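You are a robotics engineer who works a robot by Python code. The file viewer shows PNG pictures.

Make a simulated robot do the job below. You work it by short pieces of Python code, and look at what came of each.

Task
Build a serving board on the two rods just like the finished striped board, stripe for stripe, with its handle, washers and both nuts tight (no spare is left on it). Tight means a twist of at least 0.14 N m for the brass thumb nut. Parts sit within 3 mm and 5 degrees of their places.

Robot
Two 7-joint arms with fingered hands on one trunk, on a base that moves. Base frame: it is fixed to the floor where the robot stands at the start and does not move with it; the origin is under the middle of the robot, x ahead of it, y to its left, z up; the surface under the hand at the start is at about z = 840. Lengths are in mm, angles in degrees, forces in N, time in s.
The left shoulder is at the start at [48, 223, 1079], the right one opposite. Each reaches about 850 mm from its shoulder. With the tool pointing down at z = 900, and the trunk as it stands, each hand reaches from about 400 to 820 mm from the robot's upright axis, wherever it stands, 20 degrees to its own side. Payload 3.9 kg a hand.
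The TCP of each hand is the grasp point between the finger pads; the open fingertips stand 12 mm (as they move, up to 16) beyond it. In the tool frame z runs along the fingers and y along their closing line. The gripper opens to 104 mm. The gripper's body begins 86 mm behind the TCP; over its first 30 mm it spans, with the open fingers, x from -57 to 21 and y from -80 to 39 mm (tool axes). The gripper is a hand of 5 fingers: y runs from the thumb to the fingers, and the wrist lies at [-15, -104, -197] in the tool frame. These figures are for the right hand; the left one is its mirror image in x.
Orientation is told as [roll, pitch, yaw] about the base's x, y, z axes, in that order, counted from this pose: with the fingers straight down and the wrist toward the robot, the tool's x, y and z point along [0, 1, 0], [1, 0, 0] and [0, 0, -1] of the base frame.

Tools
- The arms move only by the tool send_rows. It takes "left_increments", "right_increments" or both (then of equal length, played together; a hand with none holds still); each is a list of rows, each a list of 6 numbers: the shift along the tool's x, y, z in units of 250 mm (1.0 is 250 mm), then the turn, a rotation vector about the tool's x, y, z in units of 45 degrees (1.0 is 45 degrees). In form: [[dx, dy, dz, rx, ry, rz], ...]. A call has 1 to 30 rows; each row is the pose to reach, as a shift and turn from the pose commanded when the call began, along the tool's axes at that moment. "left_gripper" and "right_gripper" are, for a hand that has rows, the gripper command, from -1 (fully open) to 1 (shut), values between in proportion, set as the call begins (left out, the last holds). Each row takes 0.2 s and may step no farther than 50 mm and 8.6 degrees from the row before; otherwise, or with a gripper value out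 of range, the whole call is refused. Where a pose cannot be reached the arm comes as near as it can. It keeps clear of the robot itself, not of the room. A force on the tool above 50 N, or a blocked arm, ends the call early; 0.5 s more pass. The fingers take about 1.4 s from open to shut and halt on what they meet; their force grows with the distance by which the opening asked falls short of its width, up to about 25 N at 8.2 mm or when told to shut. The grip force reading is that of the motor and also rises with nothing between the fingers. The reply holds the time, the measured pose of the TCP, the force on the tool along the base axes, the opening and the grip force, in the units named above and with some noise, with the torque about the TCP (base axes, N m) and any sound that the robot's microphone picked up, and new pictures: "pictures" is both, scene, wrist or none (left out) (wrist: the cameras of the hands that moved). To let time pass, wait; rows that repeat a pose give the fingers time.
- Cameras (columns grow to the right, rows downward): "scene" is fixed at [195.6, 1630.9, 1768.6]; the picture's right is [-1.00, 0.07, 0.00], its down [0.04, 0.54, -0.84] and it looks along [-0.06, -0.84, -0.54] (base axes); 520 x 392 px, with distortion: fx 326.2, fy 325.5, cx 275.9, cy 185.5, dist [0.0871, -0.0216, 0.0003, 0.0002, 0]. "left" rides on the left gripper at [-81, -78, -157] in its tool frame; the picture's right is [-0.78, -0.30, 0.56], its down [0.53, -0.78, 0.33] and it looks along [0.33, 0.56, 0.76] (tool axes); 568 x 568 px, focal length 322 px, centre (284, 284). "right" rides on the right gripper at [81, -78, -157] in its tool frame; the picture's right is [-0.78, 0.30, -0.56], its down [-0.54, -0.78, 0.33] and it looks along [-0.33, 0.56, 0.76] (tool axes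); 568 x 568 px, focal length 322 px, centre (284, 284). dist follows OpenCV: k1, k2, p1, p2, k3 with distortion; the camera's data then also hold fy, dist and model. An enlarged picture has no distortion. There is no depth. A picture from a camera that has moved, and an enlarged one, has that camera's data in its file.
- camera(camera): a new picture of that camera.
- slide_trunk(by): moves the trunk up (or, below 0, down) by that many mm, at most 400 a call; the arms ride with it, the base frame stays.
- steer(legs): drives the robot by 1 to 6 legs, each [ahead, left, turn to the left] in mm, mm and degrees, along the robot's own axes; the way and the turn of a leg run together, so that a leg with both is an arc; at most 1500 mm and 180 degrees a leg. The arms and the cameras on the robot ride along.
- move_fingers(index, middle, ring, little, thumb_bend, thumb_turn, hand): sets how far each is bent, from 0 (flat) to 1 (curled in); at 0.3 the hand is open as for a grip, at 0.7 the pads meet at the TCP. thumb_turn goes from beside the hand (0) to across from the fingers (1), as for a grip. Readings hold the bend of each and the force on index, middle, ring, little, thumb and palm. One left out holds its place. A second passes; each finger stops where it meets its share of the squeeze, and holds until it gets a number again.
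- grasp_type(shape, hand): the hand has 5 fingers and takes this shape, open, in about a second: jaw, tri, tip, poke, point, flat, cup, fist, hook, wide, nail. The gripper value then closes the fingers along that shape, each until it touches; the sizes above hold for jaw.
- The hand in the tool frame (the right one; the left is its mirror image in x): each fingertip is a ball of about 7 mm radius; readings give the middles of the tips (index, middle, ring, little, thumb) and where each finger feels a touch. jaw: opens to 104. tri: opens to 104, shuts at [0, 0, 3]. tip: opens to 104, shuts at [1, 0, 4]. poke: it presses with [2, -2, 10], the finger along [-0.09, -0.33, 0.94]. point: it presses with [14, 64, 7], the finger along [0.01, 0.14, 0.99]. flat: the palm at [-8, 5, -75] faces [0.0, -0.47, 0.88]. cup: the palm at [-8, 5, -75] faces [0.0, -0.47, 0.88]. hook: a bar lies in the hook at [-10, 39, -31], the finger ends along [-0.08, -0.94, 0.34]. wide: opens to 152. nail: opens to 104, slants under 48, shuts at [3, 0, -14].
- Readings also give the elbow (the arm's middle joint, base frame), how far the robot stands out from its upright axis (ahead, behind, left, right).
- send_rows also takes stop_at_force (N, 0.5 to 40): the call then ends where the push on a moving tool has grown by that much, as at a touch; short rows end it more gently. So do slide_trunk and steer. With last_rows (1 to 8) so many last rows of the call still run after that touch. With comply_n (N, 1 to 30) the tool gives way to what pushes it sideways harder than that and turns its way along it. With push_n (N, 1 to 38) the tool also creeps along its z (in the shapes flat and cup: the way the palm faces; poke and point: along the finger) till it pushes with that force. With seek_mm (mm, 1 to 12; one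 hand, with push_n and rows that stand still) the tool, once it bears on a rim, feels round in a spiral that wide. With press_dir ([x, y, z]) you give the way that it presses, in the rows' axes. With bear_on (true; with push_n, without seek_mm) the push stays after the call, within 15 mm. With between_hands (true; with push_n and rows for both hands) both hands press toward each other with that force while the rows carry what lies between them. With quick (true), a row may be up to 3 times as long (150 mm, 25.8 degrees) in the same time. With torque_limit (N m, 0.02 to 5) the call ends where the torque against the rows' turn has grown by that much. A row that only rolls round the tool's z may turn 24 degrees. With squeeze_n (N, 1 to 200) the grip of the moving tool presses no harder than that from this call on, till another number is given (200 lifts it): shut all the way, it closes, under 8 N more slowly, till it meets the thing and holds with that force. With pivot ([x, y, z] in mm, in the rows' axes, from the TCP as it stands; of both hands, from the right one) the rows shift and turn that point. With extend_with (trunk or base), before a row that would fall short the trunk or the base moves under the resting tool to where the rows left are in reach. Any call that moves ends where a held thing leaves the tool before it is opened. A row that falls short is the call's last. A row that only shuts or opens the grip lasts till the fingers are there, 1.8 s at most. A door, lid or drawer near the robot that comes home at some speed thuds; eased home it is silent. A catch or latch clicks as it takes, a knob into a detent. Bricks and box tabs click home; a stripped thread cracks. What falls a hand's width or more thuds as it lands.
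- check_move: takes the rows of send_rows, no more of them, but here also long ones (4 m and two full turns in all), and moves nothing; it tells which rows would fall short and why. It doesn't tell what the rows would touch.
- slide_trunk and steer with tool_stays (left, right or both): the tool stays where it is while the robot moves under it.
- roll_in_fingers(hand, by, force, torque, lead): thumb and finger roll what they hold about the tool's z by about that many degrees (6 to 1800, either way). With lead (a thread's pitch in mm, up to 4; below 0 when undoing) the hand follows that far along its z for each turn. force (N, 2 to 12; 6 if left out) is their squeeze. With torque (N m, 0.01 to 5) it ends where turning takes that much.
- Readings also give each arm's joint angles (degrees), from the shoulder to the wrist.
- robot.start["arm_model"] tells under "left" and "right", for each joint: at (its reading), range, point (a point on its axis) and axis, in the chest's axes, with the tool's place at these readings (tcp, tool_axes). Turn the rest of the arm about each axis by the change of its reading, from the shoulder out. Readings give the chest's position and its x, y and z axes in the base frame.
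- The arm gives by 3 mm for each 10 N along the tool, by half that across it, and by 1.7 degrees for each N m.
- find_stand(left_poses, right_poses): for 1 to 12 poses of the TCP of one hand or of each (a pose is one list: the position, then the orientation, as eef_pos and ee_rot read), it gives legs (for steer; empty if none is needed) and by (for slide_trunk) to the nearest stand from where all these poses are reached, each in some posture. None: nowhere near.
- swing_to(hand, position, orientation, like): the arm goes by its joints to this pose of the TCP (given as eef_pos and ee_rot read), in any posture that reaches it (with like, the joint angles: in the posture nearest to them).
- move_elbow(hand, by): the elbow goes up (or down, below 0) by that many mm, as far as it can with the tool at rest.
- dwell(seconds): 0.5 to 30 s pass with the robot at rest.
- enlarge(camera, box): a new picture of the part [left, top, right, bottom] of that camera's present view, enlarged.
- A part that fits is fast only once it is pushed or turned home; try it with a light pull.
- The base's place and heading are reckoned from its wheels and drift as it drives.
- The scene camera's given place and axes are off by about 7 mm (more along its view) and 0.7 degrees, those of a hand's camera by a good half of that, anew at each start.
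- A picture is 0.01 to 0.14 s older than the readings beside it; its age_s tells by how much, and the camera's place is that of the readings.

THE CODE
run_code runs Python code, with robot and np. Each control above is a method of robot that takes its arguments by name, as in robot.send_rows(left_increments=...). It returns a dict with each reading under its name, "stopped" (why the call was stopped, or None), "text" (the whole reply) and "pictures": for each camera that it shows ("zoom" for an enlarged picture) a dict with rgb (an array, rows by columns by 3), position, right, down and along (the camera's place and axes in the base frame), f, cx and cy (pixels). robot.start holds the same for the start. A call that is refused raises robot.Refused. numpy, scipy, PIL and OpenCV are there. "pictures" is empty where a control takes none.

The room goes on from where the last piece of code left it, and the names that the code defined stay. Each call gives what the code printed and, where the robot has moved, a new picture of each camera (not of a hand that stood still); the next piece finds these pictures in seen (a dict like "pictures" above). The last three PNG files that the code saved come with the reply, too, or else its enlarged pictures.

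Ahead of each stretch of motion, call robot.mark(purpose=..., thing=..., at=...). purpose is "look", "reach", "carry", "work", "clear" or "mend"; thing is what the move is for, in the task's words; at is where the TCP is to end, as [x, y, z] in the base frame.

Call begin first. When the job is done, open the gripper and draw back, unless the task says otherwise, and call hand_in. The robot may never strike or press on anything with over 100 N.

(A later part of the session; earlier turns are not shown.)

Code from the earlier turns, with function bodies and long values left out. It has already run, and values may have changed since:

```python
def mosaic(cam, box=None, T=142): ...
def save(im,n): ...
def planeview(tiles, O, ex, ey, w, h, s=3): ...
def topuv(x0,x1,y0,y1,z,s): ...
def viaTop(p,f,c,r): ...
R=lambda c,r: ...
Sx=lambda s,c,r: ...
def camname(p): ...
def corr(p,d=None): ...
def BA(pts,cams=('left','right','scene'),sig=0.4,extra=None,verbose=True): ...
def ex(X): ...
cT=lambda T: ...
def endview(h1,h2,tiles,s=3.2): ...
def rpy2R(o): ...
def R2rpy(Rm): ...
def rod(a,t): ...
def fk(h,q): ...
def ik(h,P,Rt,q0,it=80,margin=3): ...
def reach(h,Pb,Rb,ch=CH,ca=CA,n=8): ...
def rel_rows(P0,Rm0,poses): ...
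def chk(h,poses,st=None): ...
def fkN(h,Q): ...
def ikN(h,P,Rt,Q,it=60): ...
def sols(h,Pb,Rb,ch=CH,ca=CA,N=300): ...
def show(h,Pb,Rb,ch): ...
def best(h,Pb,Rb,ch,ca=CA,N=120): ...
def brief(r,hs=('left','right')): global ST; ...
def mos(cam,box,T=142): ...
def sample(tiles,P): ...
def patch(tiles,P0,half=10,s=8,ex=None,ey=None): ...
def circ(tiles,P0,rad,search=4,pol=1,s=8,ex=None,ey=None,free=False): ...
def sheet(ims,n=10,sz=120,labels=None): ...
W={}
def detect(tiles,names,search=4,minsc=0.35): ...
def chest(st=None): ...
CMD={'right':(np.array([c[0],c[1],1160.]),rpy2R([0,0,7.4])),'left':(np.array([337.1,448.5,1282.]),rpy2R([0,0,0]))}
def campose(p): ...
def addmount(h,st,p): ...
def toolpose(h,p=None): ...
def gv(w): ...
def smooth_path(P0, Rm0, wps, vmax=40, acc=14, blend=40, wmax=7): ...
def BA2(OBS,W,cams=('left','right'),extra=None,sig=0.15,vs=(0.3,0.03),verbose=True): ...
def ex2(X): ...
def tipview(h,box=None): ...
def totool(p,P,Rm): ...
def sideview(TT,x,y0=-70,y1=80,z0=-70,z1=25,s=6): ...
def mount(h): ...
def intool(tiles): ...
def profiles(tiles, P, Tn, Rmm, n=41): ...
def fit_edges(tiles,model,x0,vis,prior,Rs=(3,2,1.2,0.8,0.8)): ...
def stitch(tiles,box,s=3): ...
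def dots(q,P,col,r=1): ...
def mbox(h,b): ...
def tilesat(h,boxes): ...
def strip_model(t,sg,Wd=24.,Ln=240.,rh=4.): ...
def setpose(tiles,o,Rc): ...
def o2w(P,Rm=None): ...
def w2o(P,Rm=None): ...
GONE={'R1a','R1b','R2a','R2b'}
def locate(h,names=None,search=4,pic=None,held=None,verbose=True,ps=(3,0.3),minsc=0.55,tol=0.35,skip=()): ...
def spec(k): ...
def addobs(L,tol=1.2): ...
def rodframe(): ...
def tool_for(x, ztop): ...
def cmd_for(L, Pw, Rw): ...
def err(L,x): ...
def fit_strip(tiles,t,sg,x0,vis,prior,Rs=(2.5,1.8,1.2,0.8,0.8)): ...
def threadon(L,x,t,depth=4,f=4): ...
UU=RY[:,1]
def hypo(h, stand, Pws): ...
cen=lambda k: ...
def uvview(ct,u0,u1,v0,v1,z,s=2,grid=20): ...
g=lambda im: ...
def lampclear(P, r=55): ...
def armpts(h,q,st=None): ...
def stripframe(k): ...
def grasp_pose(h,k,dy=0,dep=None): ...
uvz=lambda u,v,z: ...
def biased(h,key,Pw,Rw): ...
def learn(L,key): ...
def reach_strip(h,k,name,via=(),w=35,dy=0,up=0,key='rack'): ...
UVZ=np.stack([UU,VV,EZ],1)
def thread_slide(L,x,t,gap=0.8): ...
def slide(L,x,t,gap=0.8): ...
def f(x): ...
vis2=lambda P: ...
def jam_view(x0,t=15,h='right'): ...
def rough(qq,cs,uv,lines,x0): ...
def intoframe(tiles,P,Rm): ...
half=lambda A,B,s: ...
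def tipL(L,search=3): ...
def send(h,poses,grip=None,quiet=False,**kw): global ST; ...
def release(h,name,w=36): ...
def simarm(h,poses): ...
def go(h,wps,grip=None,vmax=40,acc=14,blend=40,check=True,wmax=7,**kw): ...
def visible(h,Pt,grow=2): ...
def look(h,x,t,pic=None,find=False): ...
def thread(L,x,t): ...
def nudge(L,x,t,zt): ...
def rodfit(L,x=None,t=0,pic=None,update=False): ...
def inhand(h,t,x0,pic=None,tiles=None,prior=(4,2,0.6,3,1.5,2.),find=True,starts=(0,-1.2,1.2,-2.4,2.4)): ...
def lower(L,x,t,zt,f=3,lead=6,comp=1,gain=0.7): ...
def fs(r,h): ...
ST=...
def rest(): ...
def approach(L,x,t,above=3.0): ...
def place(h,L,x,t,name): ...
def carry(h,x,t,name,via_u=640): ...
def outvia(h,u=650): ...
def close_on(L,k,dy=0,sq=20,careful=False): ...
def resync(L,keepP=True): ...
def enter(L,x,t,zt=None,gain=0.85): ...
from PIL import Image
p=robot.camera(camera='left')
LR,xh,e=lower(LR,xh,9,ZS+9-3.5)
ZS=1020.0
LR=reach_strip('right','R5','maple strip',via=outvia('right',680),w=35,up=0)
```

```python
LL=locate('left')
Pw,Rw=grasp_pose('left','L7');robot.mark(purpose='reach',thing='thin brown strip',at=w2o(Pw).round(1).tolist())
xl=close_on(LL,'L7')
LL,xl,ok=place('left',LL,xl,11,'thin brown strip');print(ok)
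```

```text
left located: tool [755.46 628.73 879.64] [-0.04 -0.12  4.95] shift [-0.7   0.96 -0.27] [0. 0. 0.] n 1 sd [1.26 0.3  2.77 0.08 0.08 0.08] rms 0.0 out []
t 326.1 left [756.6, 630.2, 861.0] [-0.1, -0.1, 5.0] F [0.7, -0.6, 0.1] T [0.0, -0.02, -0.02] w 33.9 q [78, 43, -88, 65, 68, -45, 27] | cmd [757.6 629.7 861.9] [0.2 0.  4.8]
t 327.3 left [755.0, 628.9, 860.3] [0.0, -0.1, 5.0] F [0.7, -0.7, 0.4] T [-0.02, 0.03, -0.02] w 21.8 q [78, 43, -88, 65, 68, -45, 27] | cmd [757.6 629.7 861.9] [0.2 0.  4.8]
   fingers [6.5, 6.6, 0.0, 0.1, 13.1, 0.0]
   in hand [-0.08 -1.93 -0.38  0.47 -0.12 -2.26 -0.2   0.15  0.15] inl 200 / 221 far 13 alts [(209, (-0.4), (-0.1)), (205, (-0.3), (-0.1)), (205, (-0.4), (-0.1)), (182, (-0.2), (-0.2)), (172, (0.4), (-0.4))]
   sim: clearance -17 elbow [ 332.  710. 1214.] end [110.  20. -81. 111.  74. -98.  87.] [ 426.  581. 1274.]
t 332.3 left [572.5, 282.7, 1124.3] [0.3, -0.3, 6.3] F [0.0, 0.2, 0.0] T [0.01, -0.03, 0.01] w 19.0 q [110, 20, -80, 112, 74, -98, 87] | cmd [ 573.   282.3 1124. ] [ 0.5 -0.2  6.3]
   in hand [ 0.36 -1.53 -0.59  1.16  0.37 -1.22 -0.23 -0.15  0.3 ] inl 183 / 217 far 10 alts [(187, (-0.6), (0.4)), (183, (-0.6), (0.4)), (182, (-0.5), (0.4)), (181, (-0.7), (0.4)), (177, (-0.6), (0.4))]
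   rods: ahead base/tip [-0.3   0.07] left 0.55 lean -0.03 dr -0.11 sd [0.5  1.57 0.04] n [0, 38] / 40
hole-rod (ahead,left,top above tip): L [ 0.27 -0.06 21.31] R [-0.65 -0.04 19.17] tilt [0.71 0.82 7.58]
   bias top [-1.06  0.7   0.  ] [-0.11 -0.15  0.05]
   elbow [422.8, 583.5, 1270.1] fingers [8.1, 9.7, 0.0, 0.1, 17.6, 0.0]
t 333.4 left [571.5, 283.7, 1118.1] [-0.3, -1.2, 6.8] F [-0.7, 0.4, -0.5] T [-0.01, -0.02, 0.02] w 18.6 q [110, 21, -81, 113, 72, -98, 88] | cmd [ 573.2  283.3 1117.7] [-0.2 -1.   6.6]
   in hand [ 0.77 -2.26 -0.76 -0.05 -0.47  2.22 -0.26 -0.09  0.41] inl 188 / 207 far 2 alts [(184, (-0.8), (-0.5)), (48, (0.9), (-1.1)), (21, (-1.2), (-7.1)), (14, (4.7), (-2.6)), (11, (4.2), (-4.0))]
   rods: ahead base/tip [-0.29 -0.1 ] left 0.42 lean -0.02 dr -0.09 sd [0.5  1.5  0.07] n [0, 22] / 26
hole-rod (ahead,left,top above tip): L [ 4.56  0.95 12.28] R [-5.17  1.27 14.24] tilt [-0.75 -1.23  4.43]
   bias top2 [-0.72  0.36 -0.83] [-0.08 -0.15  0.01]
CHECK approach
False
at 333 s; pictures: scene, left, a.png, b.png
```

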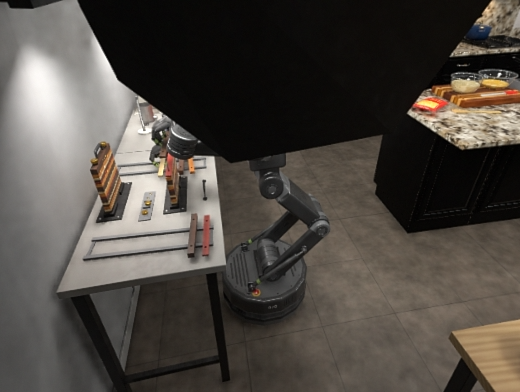

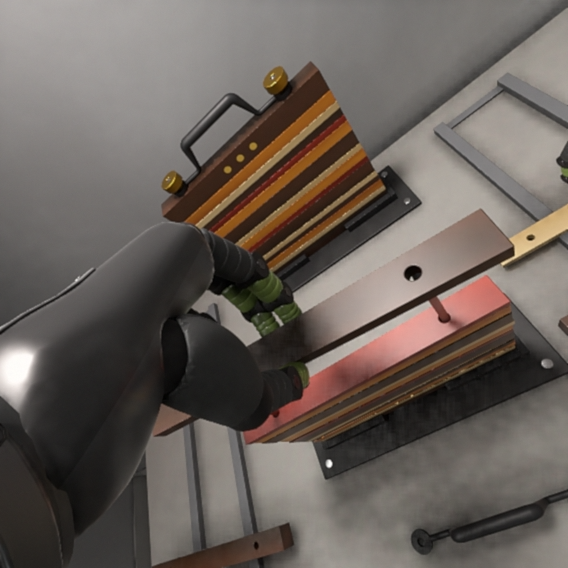

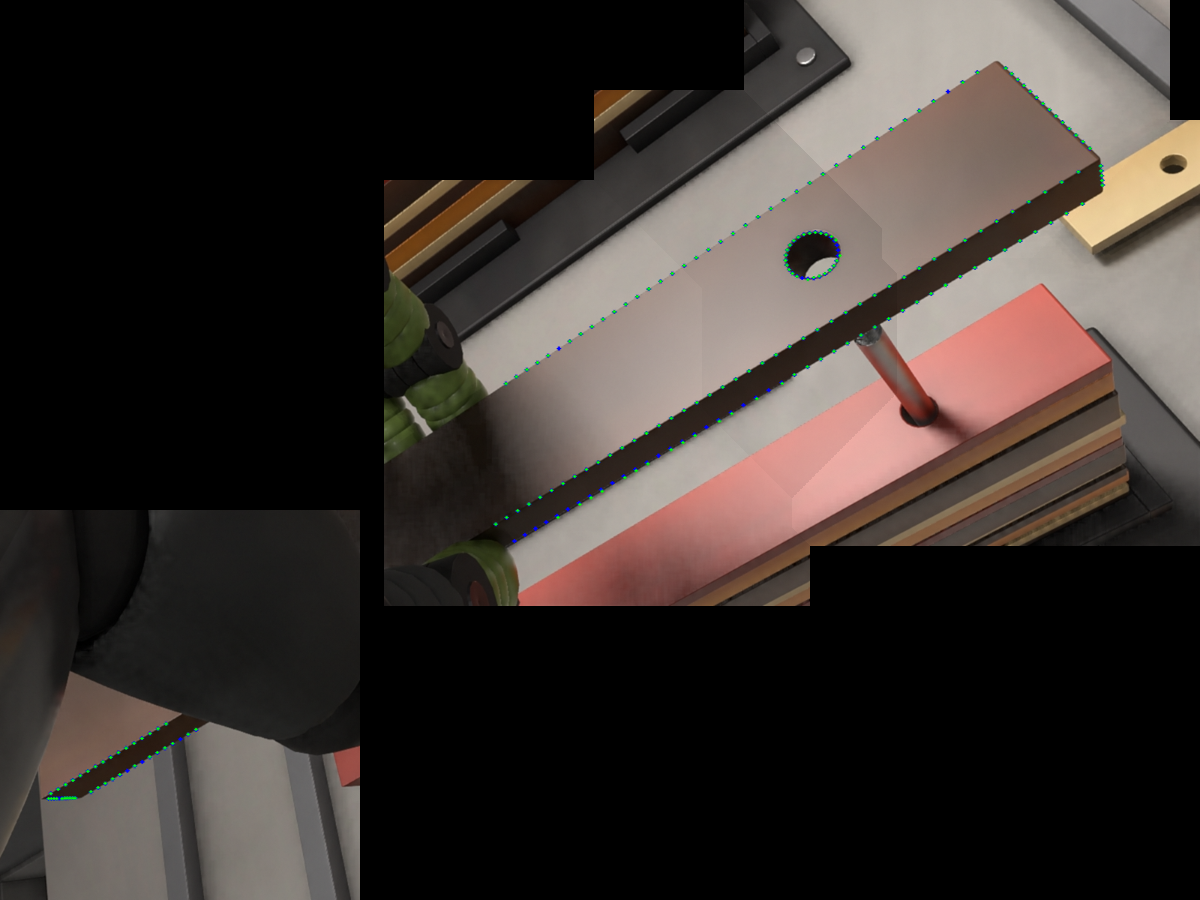

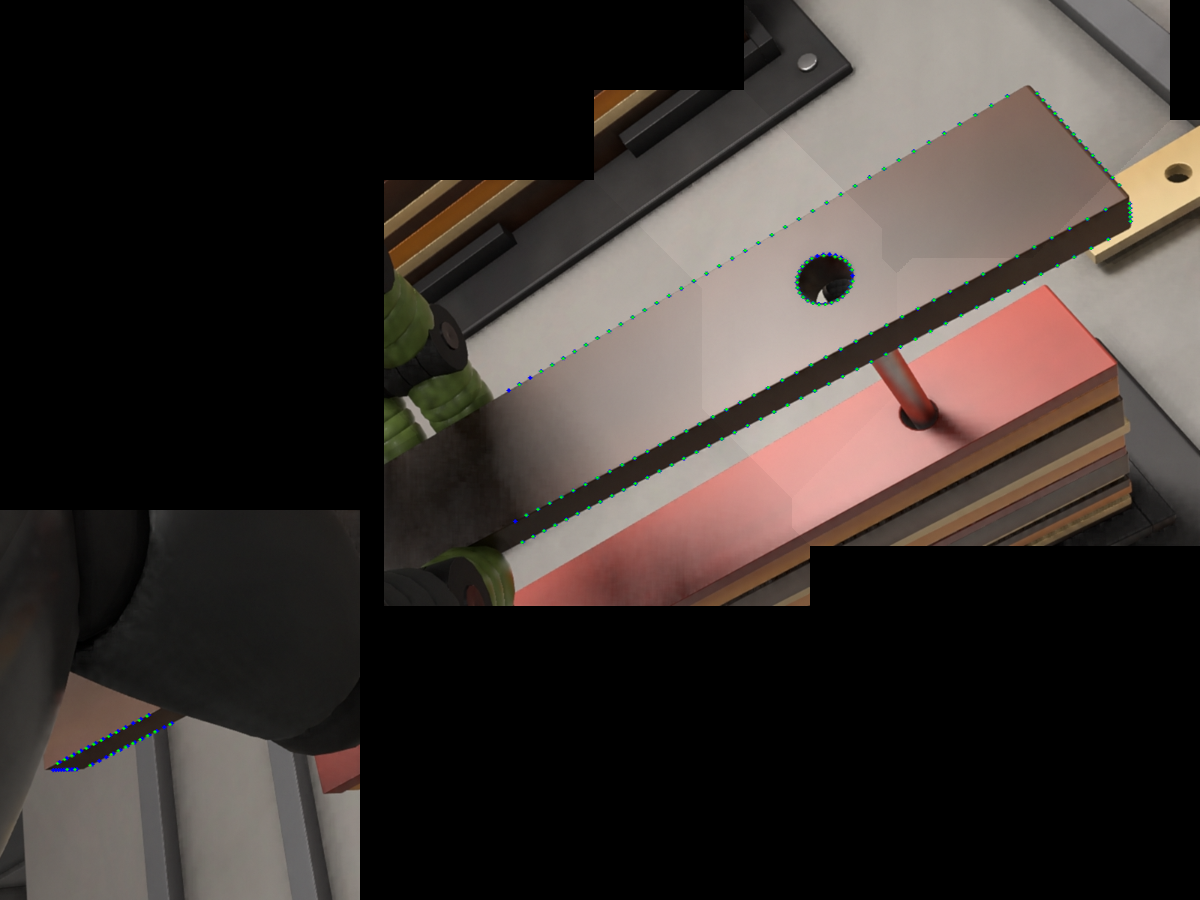

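```python
LL,xl,e=look('left',xl,11,pic='b.png');print(ST['left_finger forces'],ST['left_gripper_width'])
```

```text
   in hand [ 0.78 -2.22 -0.64  0.   -0.55  2.25 -0.25 -0.11  0.4 ] inl 196 / 208 far 8 alts [(199, (-0.6), (-0.5)), (196, (-0.6), (-0.5)), (196, (-0.6), (-0.5)), (195, (-0.6), (-0.5)), (194, (-0.7), (-0.6))]
   rods: ahead base/tip [-0.3  -0.11] left 0.41 lean -0.02 dr -0.09 sd [0.5  1.5  0.06] n [0, 25] / 26
hole-rod (ahead,left,top above tip): L [ 4.65  0.96 12.04] R [-5.17  1.29 14.22] tilt [-0.83 -1.18  4.4 ]
[8.0, 9.7, 0.0, 0.0, 17.8, 0.0] 18.6
at 333 s; pictures: b.png
```

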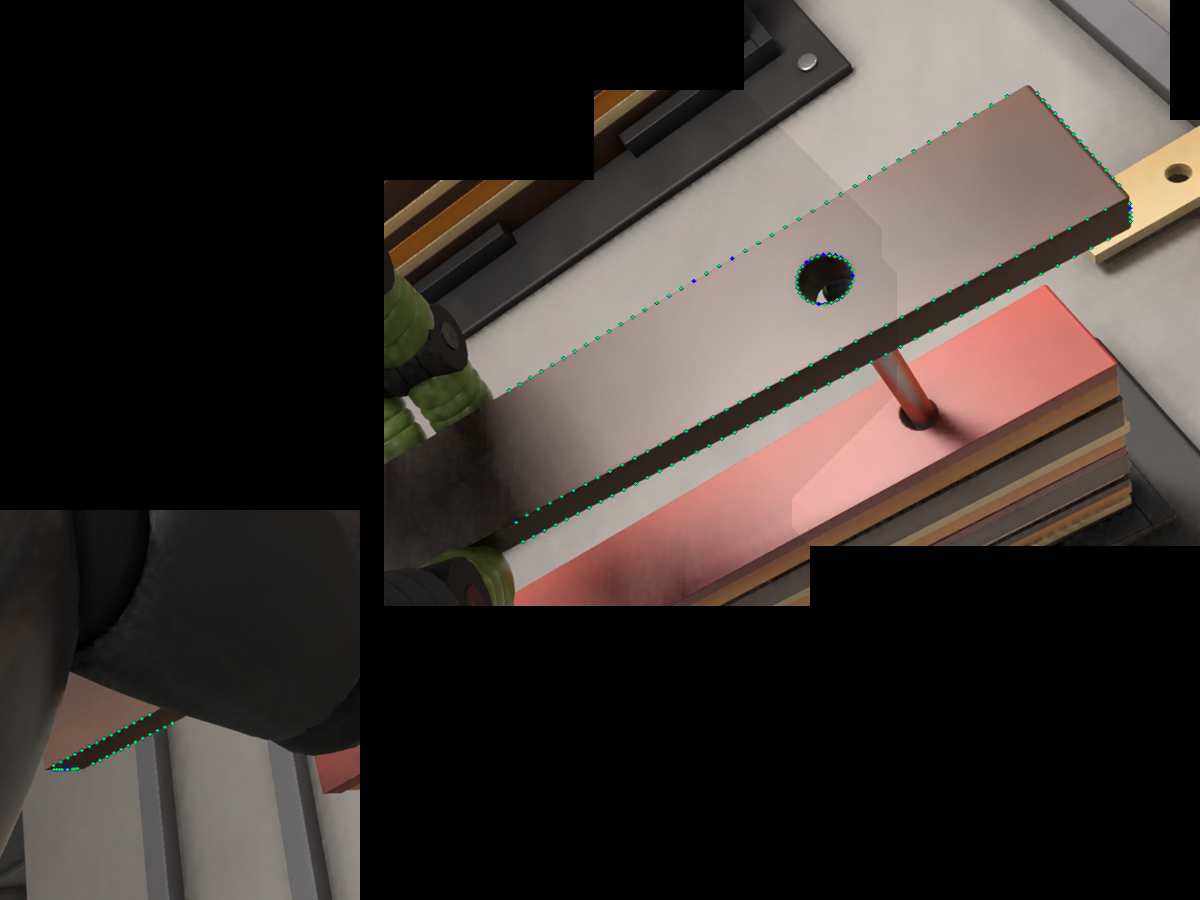

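```python
robot.mark(purpose='carry',thing='thin brown strip',at=[572,284,1030])
Pw,Rw=tool_for(xl,1104.3+11+3.0);a=cmd_for(LL,Pw,Rw);r=send('left',smooth_path(*CMD['left'],[a],vmax=5,acc=5,wmax=1.5))
LL,xl,e=look('left',xl,11,pic='b.png')
if np.abs(e[:,:2]).max()<2.0:
    LL,xl,e=enter(LL,xl,11)
```

```text
t 334.6 left [574.7, 282.1, 1118.3] [0.4, -0.1, 10.1] F [-0.2, 0.0, -0.9] T [0.0, 0.0, -0.01] w 18.5 q [110, 19, -81, 111, 74, -100, 91] | cmd [ 573.7  282.3 1118.5] [ 0.6  0.1 10.1]
   in hand [ 0.59 -2.08 -0.69  0.36 -0.32  1.15 -0.25 -0.2   0.31] inl 199 / 212 far 9 alts [(203, (-0.7), (-0.3)), (203, (-0.7), (-0.3)), (199, (-0.7), (-0.3)), (196, (-0.7), (-0.3)), (38, (1.0), (-3.2))]
   rods: ahead base/tip [-0.35  0.44] left 0.47 lean -0.05 dr -0.08 sd [0.5  1.68 0.1 ] n [0, 39] / 42
hole-rod (ahead,left,top above tip): L [-0.42 -0.06 14.68] R [ 2.44 -0.03 14.17] tilt [0.13 0.3  8.92]
at 335 s; pictures: scene, left, b.png
```

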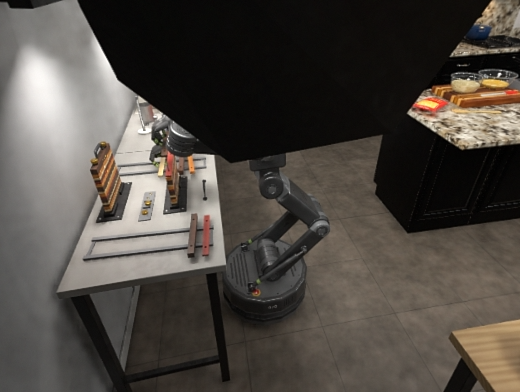

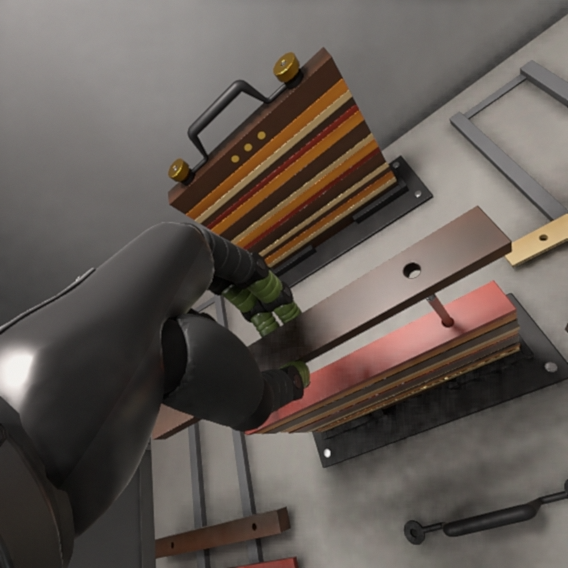

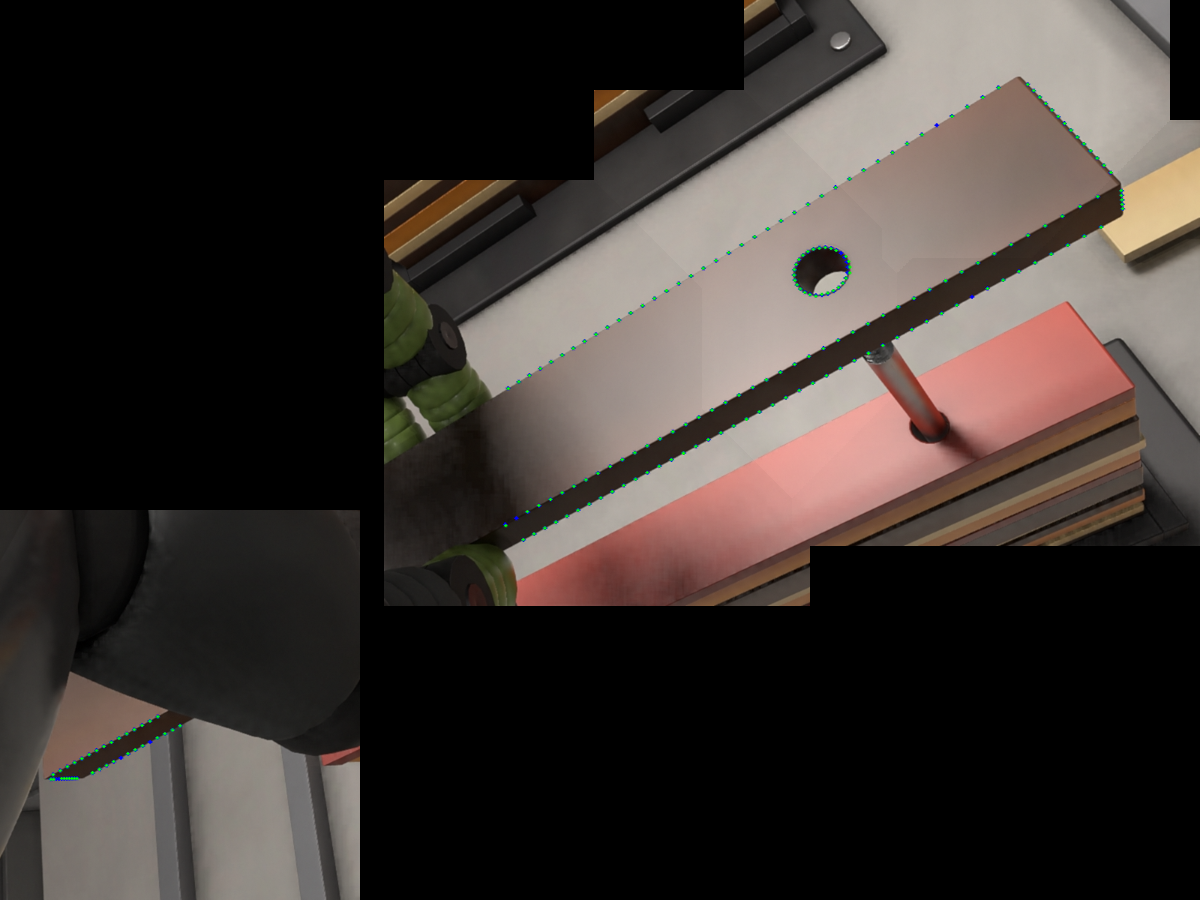

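```python
LL,xl,e=enter(LL,xl,11)
```

```text
t 337.3 left [571.4, 282.4, 1082.1] [0.5, 0.0, 9.3] F [0.6, -0.4, -1.0] T [-0.04, -0.02, -0.07] w 18.5 q [106, 20, -84, 114, 70, -98, 92] | cmd [ 572.7  282.1 1082.8] [ 0.5 -0.2  9.1]
   STOP stopped in row 8 (left hand): the force on the tool changed by as much as was asked; the commanded pose now li
   in hand [-0.06 -1.94 -0.57  0.43  1.3   0.49 -0.28 -0.19  0.37] inl 189 / 211 far 7 alts [(188, (-0.6), (1.3)), (188, (-0.5), (1.3)), (187, (-0.6), (1.3)), (186, (-0.5), (1.3)), (186, (-0.6), (1.3))]
   rods: ahead base/tip [-0.38 -0.07] left 0.51 lean -0.05 dr -0.0 sd [0.51 1.36 0.07] n [0, 19] / 22
hole-rod (ahead,left,top above tip): L [ -0.91  -0.25 -18.22] R [  1.22  -0.14 -23.5 ] tilt [1.84 0.52 8.68]
   dz 90 gap [55.1 49.9] elbow [429.8, 582.4, 1251.2]
   bias low [0.04 1.31 0.1 ] [-0.01  0.25  0.04]
   tip rodRtop [-0.45 -0.03  0.  ] score 0.82 r 1.98
at 337 s; pictures: scene, left, b.png
```

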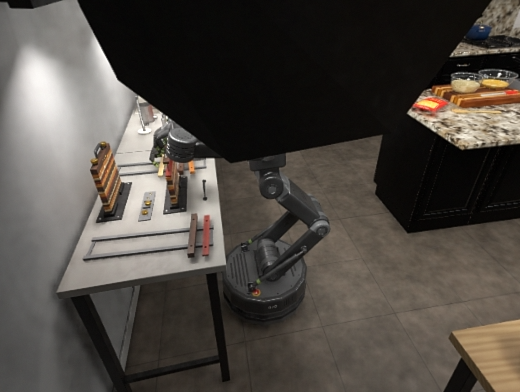

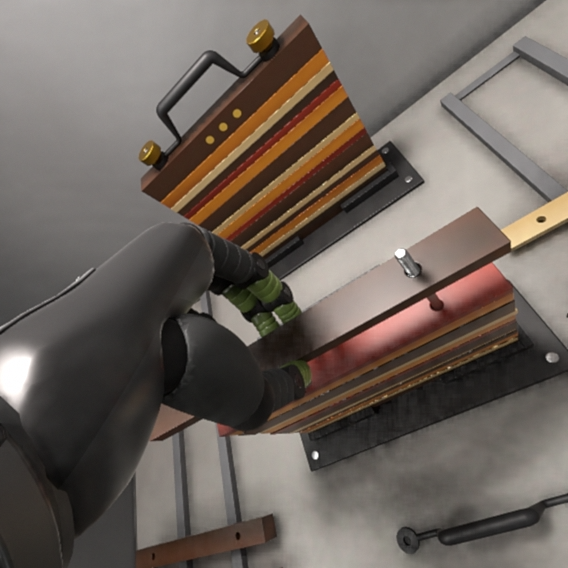

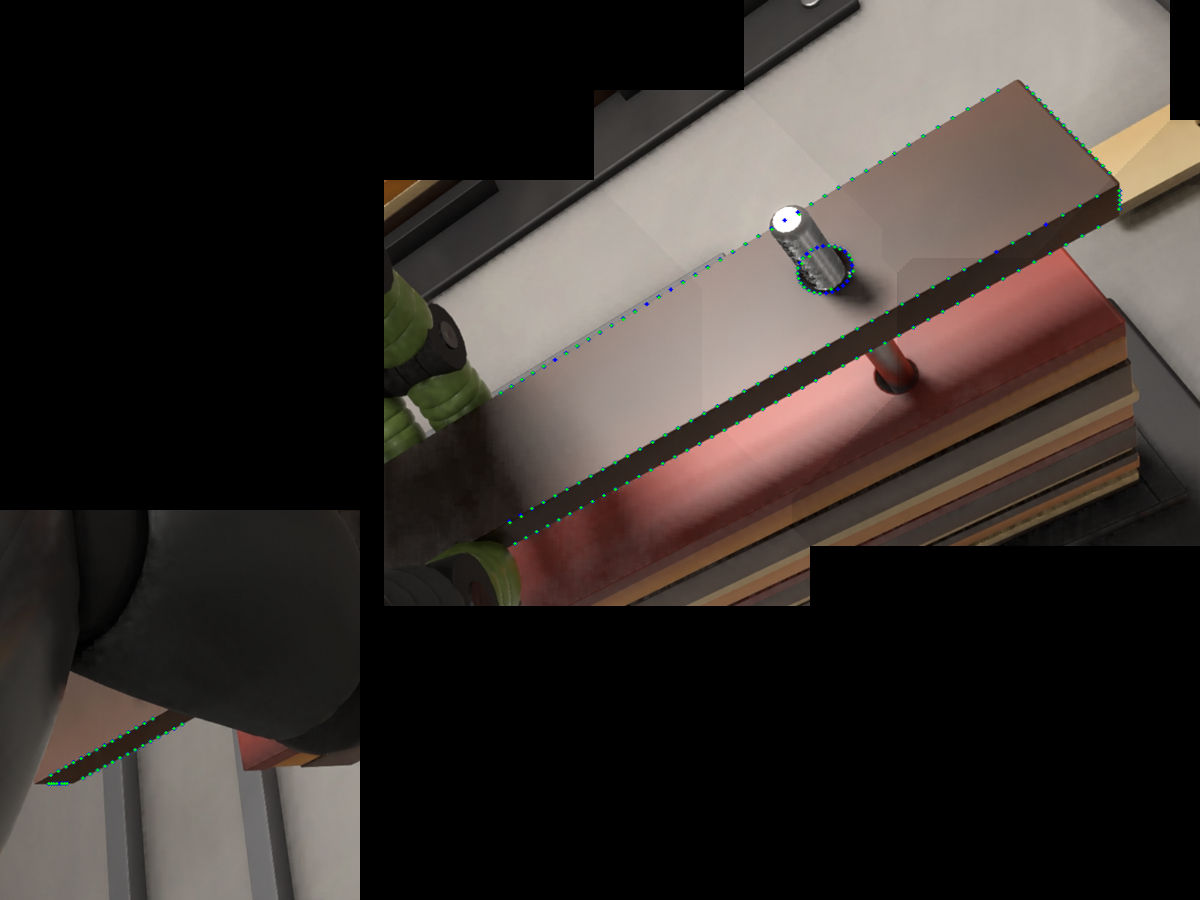

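```python
LL,xl,e=lower(LL,xl,11,ZS+11-3.5,gain=0.9)
```

```text
t 340.5 left [571.6, 282.3, 1030.4] [-1.4, -0.8, 8.6] F [0.1, -0.3, 1.9] T [0.0, 0.01, -0.02] w 18.5 q [100, 21, -87, 118, 61, -95, 96] | cmd [ 572.3  281.9 1030.7] [-1.3 -0.7  8.4]
   STOP stopped in row 7 (left hand): the force on the tool changed by as much as was asked; the commanded pose now li
   in hand [-0.22 -2.01 -0.74  0.12  1.51  0.12 -0.24 -0.03  0.4 ] inl 187 / 213 far 8 alts [(176, (-0.7), (1.5)), (173, (-0.7), (1.5)), (172, (-0.7), (1.5)), (168, (-0.7), (1.5)), (51, (0.4), (0.4))]
   rods: ahead base/tip [-0.26 -0.45] left 0.42 lean -0.05 dr -0.08 sd [0.5  1.39 0.05] n [0, 48] / 54
hole-rod (ahead,left,top above tip): L [ -1.26  -0.67 -72.82] R [  0.23  -0.65 -73.39] tilt [ 0.15 -0.72  8.43]
   dz 56.0 gap [ 0.5 -0. ] elbow [433.7, 588.4, 1217.7]
   bias low [-0.09  0.91 -0.18] [-0.   -0.17  0.19]
at 340 s; pictures: scene, left, b.png
```

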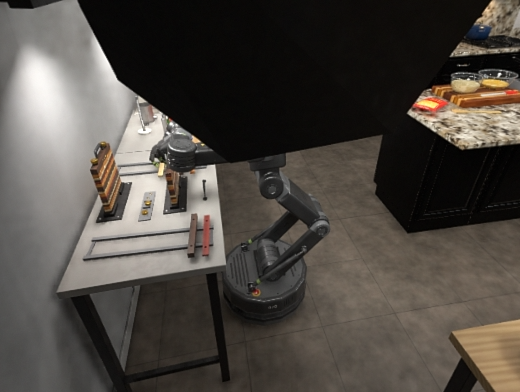

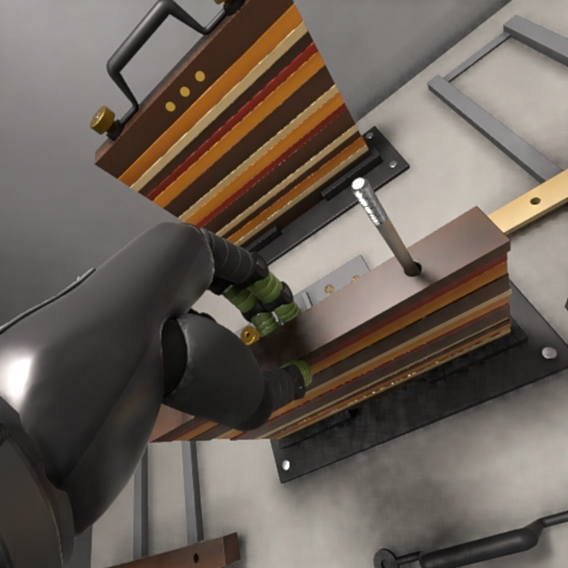

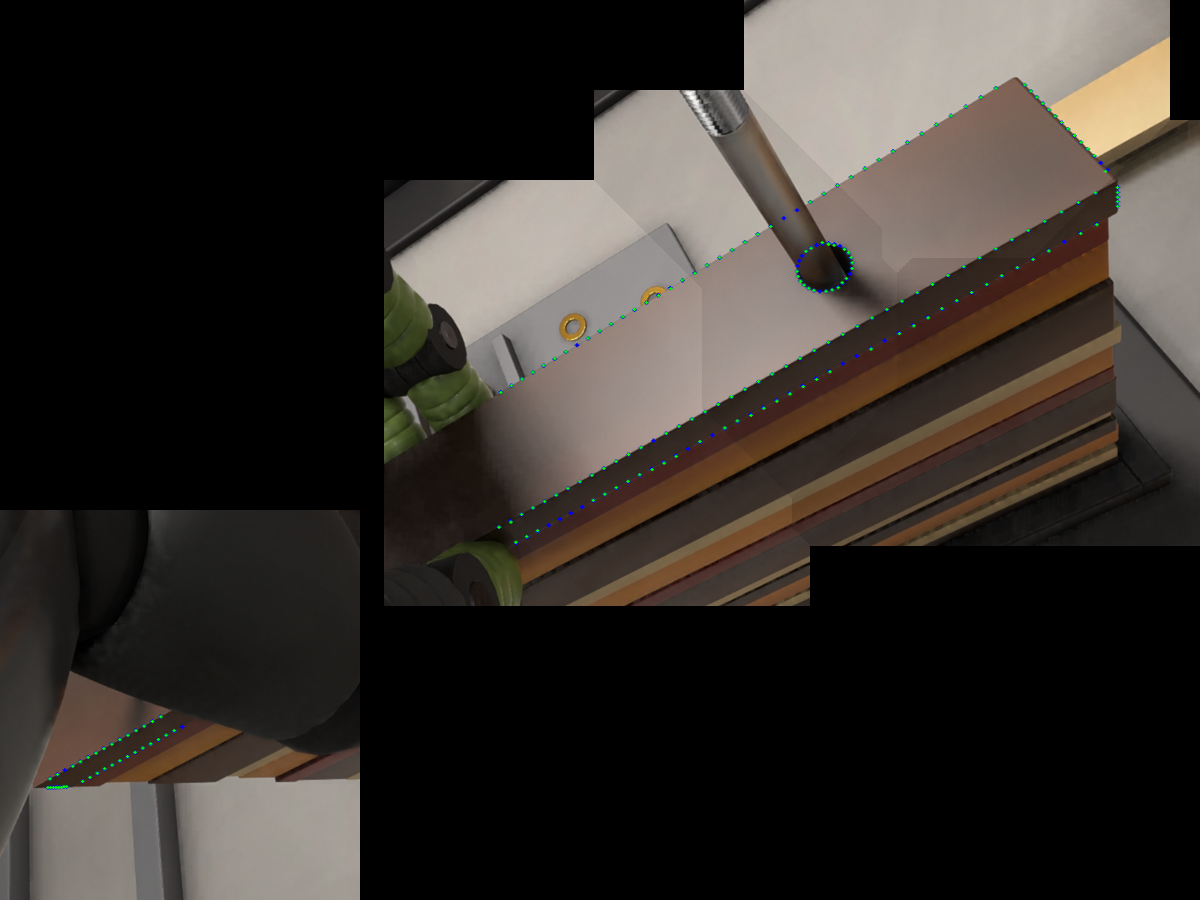

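```python
def chk(h,P,rpy):
    return robot.check_move(**{h+'_increments':rel_rows(*CMD[h],[(np.array(P,float),rpy2R(rpy))])})['text']
hc=(W['eyeL']+W['eyeR'])/2
print('handle',hc@UVZ)
for pit in (0,-15,15): print('handle R pitch',pit,chk('right',[hc[0],hc[1],882],[0,pit,8]))
print('handle L',chk('left',[hc[0],hc[1],882],[0,0,8]))
print('R2 535',chk('right',uvz(535,-85,860),[0,0,8]))
print('R2 512',chk('right',uvz(512,-85,860),[0,0,8]))
print('R2 490',chk('right',uvz(490,-85,868),[0,0,8]))
print('w1 R',chk('right',W['washer1'],[0,0,98]))
print('w2 L',chk('left',W['washer2'],[0,0,-82]))
print('nA L',chk('left',W['nutA'],[0,0,-82]))
print('nB L',chk('left',W['nutB'],[0,0,-72]))
print(robot.find_stand(right_poses=[[hc[0],hc[1],882,0,0,8],[572,284,1150,0,0,8],list(uvz(512,-85,860))+[0,0,8]]))
```

```text
handle [469.54260531 187.01583933 843.86232655]
handle R pitch 0 every row is in reach
right fingertips at the last pose, as now bent (base frame): [[461.0, 261.0, 876.0], [463.0, 243.0, 877.0], [435.0, 222.0, 935.0], [435.0, 211.0, 942.0], [414.0, 245.0, 877.0]]
handle R pitch -15 every row is in reach
right fingertips at the last pose, as now bent (base frame): [[461.0, 261.0, 882.0], [463.0, 243.0, 883.0], [421.0, 220.0, 931.0], [420.0, 209.0, 937.0], [415.0, 245.0, 870.0]]
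handle R pitch 15 every row is in reach
right fingertips at the last pose, as now bent (base frame): [[459.0, 260.0, 870.0], [462.0, 243.0, 871.0], [449.0, 224.0, 935.0], [451.0, 214.0, 942.0], [414.0, 245.0, 883.0]]
handle L every row is in reach
left fingertips at the last pose, as now bent (base frame): [[456.0, 242.0, 877.0], [454.0, 260.0, 877.0], [431.0, 273.0, 946.0], [428.0, 285.0, 952.0], [422.0, 246.0, 879.0]]
R2 535 every row is in reach
right fingertips at the last pose, as now bent (base frame): [[565.0, 1.0, 854.0], [567.0, -17.0, 855.0], [538.0, -38.0, 912.0], [539.0, -49.0, 919.0], [517.0, -15.0, 854.0]]
R2 512 every row is in reach
right fingertips at the last pose, as now bent (base frame): [[542.0, -2.0, 854.0], [544.0, -20.0, 854.0], [516.0, -41.0, 912.0], [516.0, -52.0, 919.0], [495.0, -18.0, 854.0]]
R2 490 right hand would fall short: row 1 (row 1: joint 4 at its end (1 is at the shoulder); short by 11.0 mm and 0.0 degrees; the last pose is in reach with the trunk moved by 50.0 mm; with extend_with the robot looks for a place from which the rows are in reach)
right fingertips at the last pose, as now bent (base frame): [[520.0, -6.0, 861.0], [522.0, -23.0, 862.0], [494.0, -44.0, 920.0], [494.0, -55.0, 927.0], [473.0, -22.0, 862.0]]
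w1 R every row is in reach
right fingertips at the last pose, as now bent (base frame): [[678.0, 296.0, 842.0], [696.0, 299.0, 843.0], [716.0, 270.0, 901.0], [727.0, 271.0, 908.0], [694.0, 249.0, 843.0]]
w2 L every row is in reach
left fingertips at the last pose, as now bent (base frame): [[689.0, 292.0, 841.0], [707.0, 295.0, 842.0], [720.0, 317.0, 910.0], [731.0, 321.0, 916.0], [693.0, 326.0, 843.0]]
nA L every row is in reach
left fingertips at the last pose, as now bent (base frame): [[673.0, 346.0, 854.0], [691.0, 349.0, 854.0], [704.0, 371.0, 923.0], [716.0, 375.0, 929.0], [677.0, 380.0, 855.0]]
nB L every row is in reach
left fingertips at the last pose, as now bent (base frame): [[672.0, 414.0, 853.0], [690.0, 420.0, 853.0], [698.0, 444.0, 922.0], [709.0, 450.0, 928.0], [671.0, 448.0, 855.0]]
{'stopped': None, 'text': 'legs: []\nby: 0.0', 'legs': [], 'by': 0.0, 'pictures': {}}
at 340 s; pictures: scene
```

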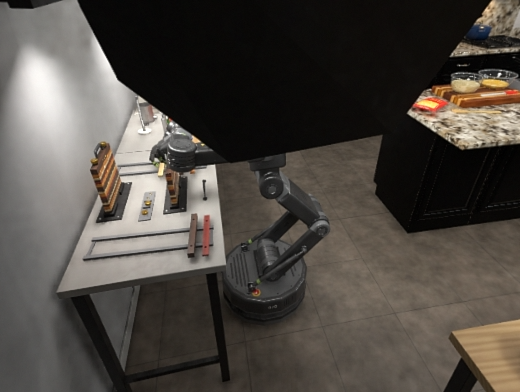

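```python
def boxd(P,lo,hi):
    Q=np.atleast_2d(P)@UVZ;d=np.maximum(np.maximum(np.array(lo)-Q,Q-np.array(hi)),0);return np.linalg.norm(d,axis=1)
def obst(P,top=1106):
    return np.minimum(boxd(P,[594,80,800],[614,320,top]),boxd(P,[858,78,800],[882,322,1132]))
def armclear(h,poses,top=1106):
    o=simarm(h,poses);out=[]
    for (q,e,el,lc),(P,Rm) in zip(o,poses):
        A,el,wr,T,Rt=armpts(h,q);fa=np.linspace(el,wr,12);cam=P+Rm@np.array([81 if h=='right' else -81,-78,-157])
        out.append([e,lc if h=='left' else 0,obst(fa,top).min(),obst(wr,top)[0],obst(cam,top)[0],*(el@UVZ),*q])
    return np.array(out)
P0,Rc=CMD['left'];RC,RY=rodframe()
for tgt,yaw in ((uvz(725,430,950),-62),(uvz(728,400,930),-75)):
    wps=[(np.r_[P0[:2],1140],Rc),(w2o(uvz(660,330,1135)),rpy2R([0,0,-5])),(w2o(uvz(715,425,1040)),rpy2R([0,0,-45])),(w2o(tgt),rpy2R([0,0,yaw]))]
    poses=smooth_path(P0,Rc,wps,42,10,50,7)
    more=smooth_path(*poses[-1],[(w2o(uvz(732,211,890)),rpy2R([0,0,-87])),(w2o(uvz(732,211,848)),rpy2R([0,0,-87]))],42,10,30,7)
    np.set_printoptions(linewidth=200,suppress=True)
    print(len(poses));print(armclear('left',poses+more).round(0).astype(int)[::2])
```

```text
19
[[   0   53  152  158  111  512  522 1219  101   22  -87  118   62  -94   95]
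 [   0   54  180  191  145  509  521 1241  104   21  -83  116   67  -96   93]
 [   0   43  220  238  193  497  534 1265  109   24  -78  112   73  -98   86]
 [   0    5  227  234  193  470  596 1247  107   36  -76  112   75  -91   67]
 [   0   -5  226  226  177  441  641 1222  103   46  -75  110   77  -83   47]
 [   0  -14  220  220  147  422  663 1196   97   51  -74  105   83  -74   25]
 [   0   -4  228  228  138  412  672 1176   92   54  -73   97   92  -69    0]
 [   0   10  237  237  145  415  670 1155   86   53  -73   88  100  -68  -24]
 [   0   21  235  235  151  423  660 1133   80   51  -73   81  105  -68  -41]
 [   0   24  236  236  157  426  655 1125   79   49  -73   79  106  -68  -47]
 [   0   28  220  220  142  435  646 1122   78   47  -73   78  106  -68  -47]
 [   0   38  179  180   99  460  616 1113   78   40  -74   76  105  -68  -49]
 [   0   52  128  136   48  491  562 1102   78   29  -76   70  105  -68  -54]
 [   0   98   85  102   44  512  501 1093   77   18  -77   60  105  -69  -61]
 [   0  107   79  102   44  510  490 1077   74   16  -77   56  104  -67  -64]]
20
[[   0   53  152  158  112  512  522 1219  101   22  -87  118   62  -94   95]
 [   0   55  182  193  147  508  520 1242  105   21  -83  116   68  -97   92]
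 [   0   39  222  239  195  495  538 1265  109   25  -78  112   74  -98   84]
 [   0    6  228  233  192  465  605 1244  107   38  -76  112   75  -90   64]
 [   0   -9  224  224  171  436  647 1216  102   47  -75  109   78  -81   42]
 [   0  -12  220  220  142  418  667 1190   95   52  -74  103   85  -72   18]
 [   0    0  233  233  141  412  673 1170   90   54  -73   94   95  -68   -9]
 [   0   11  232  232  142  423  663 1149   85   51  -72   85  103  -69  -31]
 [   0   27  222  222  143  440  643 1127   80   46  -73   77  107  -71  -49]
 [   0   35  219  221  150  450  628 1116   78   43  -73   72  109  -73  -59]
 [   0   37  214  217  146  454  623 1114   78   42  -73   71  109  -73  -60]
 [   0   41  184  186  113  468  603 1109   78   37  -74   71  108  -72  -59]
 [   0   56  131  131   58  493  557 1101   77   28  -75   67  106  -70  -58]
 [   0   98   86  102   44  512  502 1093   77   18  -77   60  105  -69  -61]
 [   0  107   79  102   44  510  490 1077   74   16  -78   56  104  -67  -64]]
at 340 s; pictures: none, as the robot has not moved
```

```python
release('left','thin brown strip'); ZS=1031.0
P0,Rc=CMD['left']
tgt=w2o(uvz(728,395,935))
robot.mark(purpose='reach',thing='washer',at=w2o(W['washer2']).round(1).tolist())
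wps=[(np.r_[P0[:2],1150],Rc),(w2o(uvz(665,320,1135)),rpy2R([0,0,-3])),(w2o(uvz(720,385,1030)),rpy2R([0,0,-42])),(tgt,rpy2R([0,0,-75]))]
r=go('left',wps,vmax=42,acc=10,blend=45);print(r['left_elbow'])
```

```text
released 35.7 342.0 [0.4, 0.1, 0.6]
   sim: clearance -10 elbow [ 342.  704. 1196.] end [ 78.  42. -72.  72. 109. -73. -59.] [ 363.  681. 1116.]
t 347.3 left [665.8, 492.0, 933.5] [0.0, -0.2, -74.8] F [-0.1, -0.2, -0.1] T [0.0, 0.02, 0.01] w 35.7 q [77, 42, -71, 73, 108, -74, -58] | cmd [667.  492.9 935. ] [  0.   0. -75.]
[360.0, 681.8, 1111.6]
at 347 s; pictures: scene, left
```

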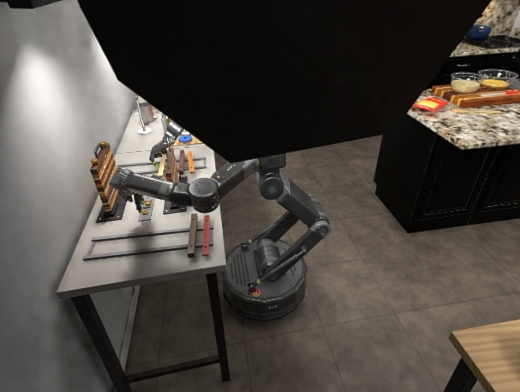

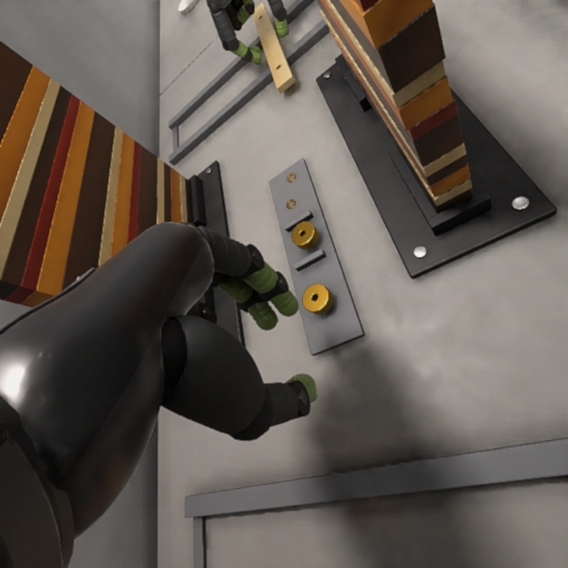

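```python
LR=locate('right')
Pw,Rw=grasp_pose('right','R5');robot.mark(purpose='reach',thing='maple strip',at=w2o(Pw).round(1).tolist())
xh=close_on(LR,'R5')
LR,xh,ok=place('right',LR,xh,9,'maple strip');print(ok)
```

```text
right located: tool [695.89   9.18 860.63] [ 0.01 -0.22  7.76] shift [ 0.26 -1.45  0.04] [-0. -0. -0.] n 1 sd [1.29 0.32 2.72 0.08 0.08 0.08] rms 0.0 out []
t 348.0 right [694.7, 10.6, 859.9] [0.1, -0.2, 7.6] F [-0.1, -1.1, 0.6] T [-0.02, -0.03, 0.01] w 23.8 q [92, 61, -110, 108, 46, -50, 68] | cmd [693.9  10.8 860.7] [-0.2  0.4  7.3]
   fingers [0.5, 0.7, 0.0, 0.0, 0.8, 0.0]
   in hand [ 1.76  0.07  1.32 -0.12 -0.04  0.15 -0.11  0.05  0.17] inl 194 / 204 far 1 alts [(190, (1.3), (-0.0)), (189, (1.3), (-0.0)), (188, (1.2), (-0.1)), (187, (1.2), (-0.1)), (182, (1.3), (-0.0))]
Traceback (most recent call last):
  File "code99", line 3, in <module>
    xh=close_on(LR,'R5')
  File "code78", line 9, in close_on
    x=inhand(h,TH[k],x0,prior=(4,2,2,3,1.5,2.));assert 15<r[h+'_gripper_width']<24.5 and r[h+'_finger forces'][4]>4
                                                       ^^^^^^^^^^^^^^^^^^^^^^^^^^^^^^^^^^^^^^^^^^^^^^^^^^^^^^^^^^^^
AssertionError
at 348 s; pictures: scene, right, 1801_zoom.png, 1802_zoom.png, 1803_zoom.png
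```

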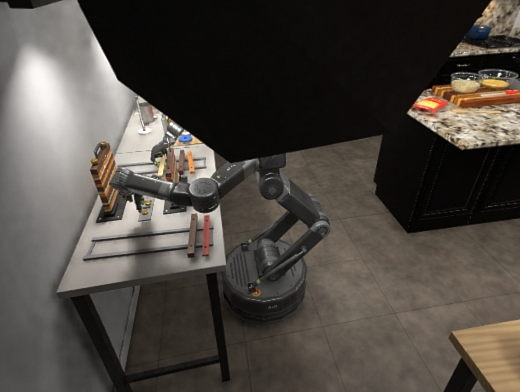

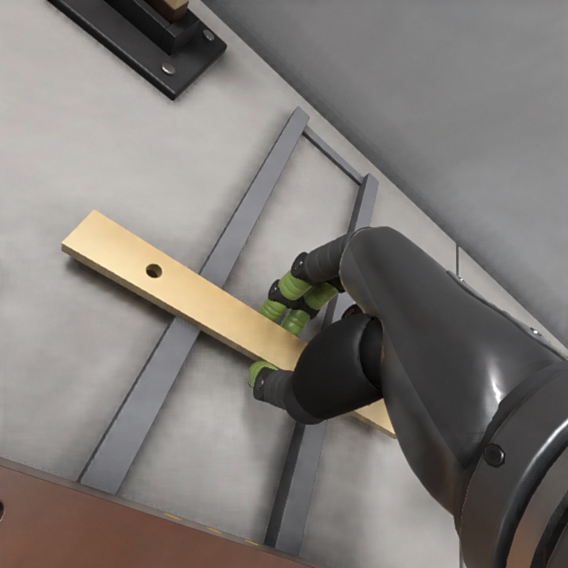

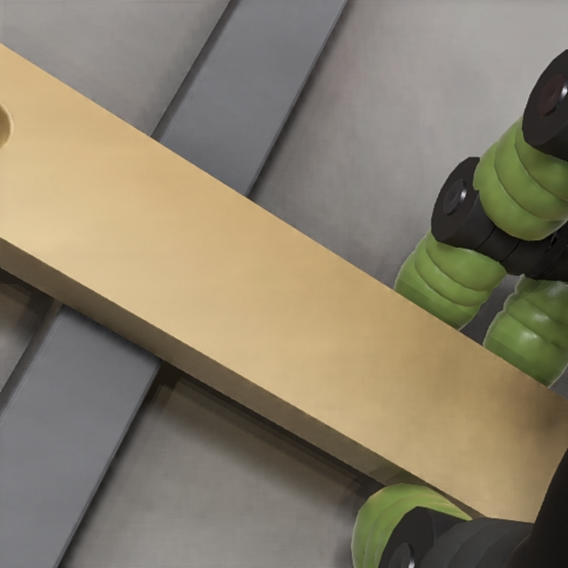

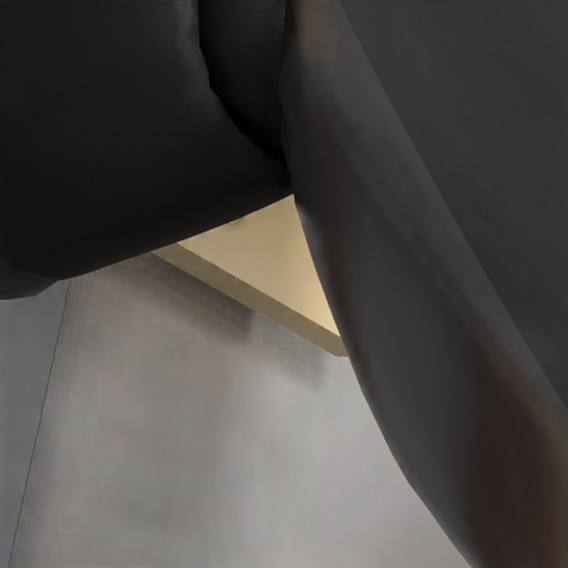

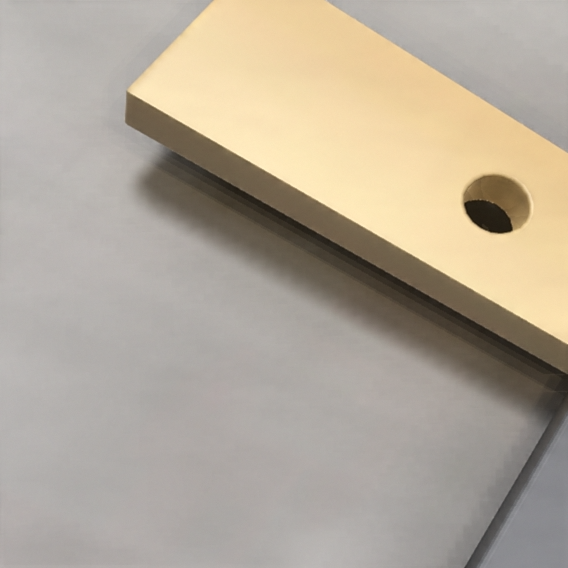

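```python
ST=robot.dwell(seconds=0.5);print(ST['right_gripper_width'],ST['right_finger forces'],ST['right_fingertips'],ST['right_touch'])
xh=inhand('right',9,np.array([1.76,-0.5,1.3,0,0,0]),prior=(4,2,2,3,1.5,2.),pic='a.png')
```

```text
20.5 [7.4, 7.2, 0.0, 0.0, 14.6, 0.0] [[9.1, 16.8, 4.7], [-8.8, 17.2, 2.4], [-24.9, -6.6, -58.2], [-36.1, -7.7, -63.9], [0.1, -15.8, 2.9]] [[8.8, 12.4, 4.6], [-9.0, 13.1, 3.3], None, None, [-0.1, -11.5, 3.2]]
   in hand [ 1.78  0.37  1.05  1.02 -0.06 -0.18 -0.11  0.03  0.16] inl 192 / 200 far 0 alts [(188, (1.0), (-0.1)), (187, (1.1), (-0.0)), (187, (1.0), (-0.1)), (185, (0.8), (-0.2)), (184, (1.1), (-0.1))]
at 349 s; pictures: scene, right, a.png
```

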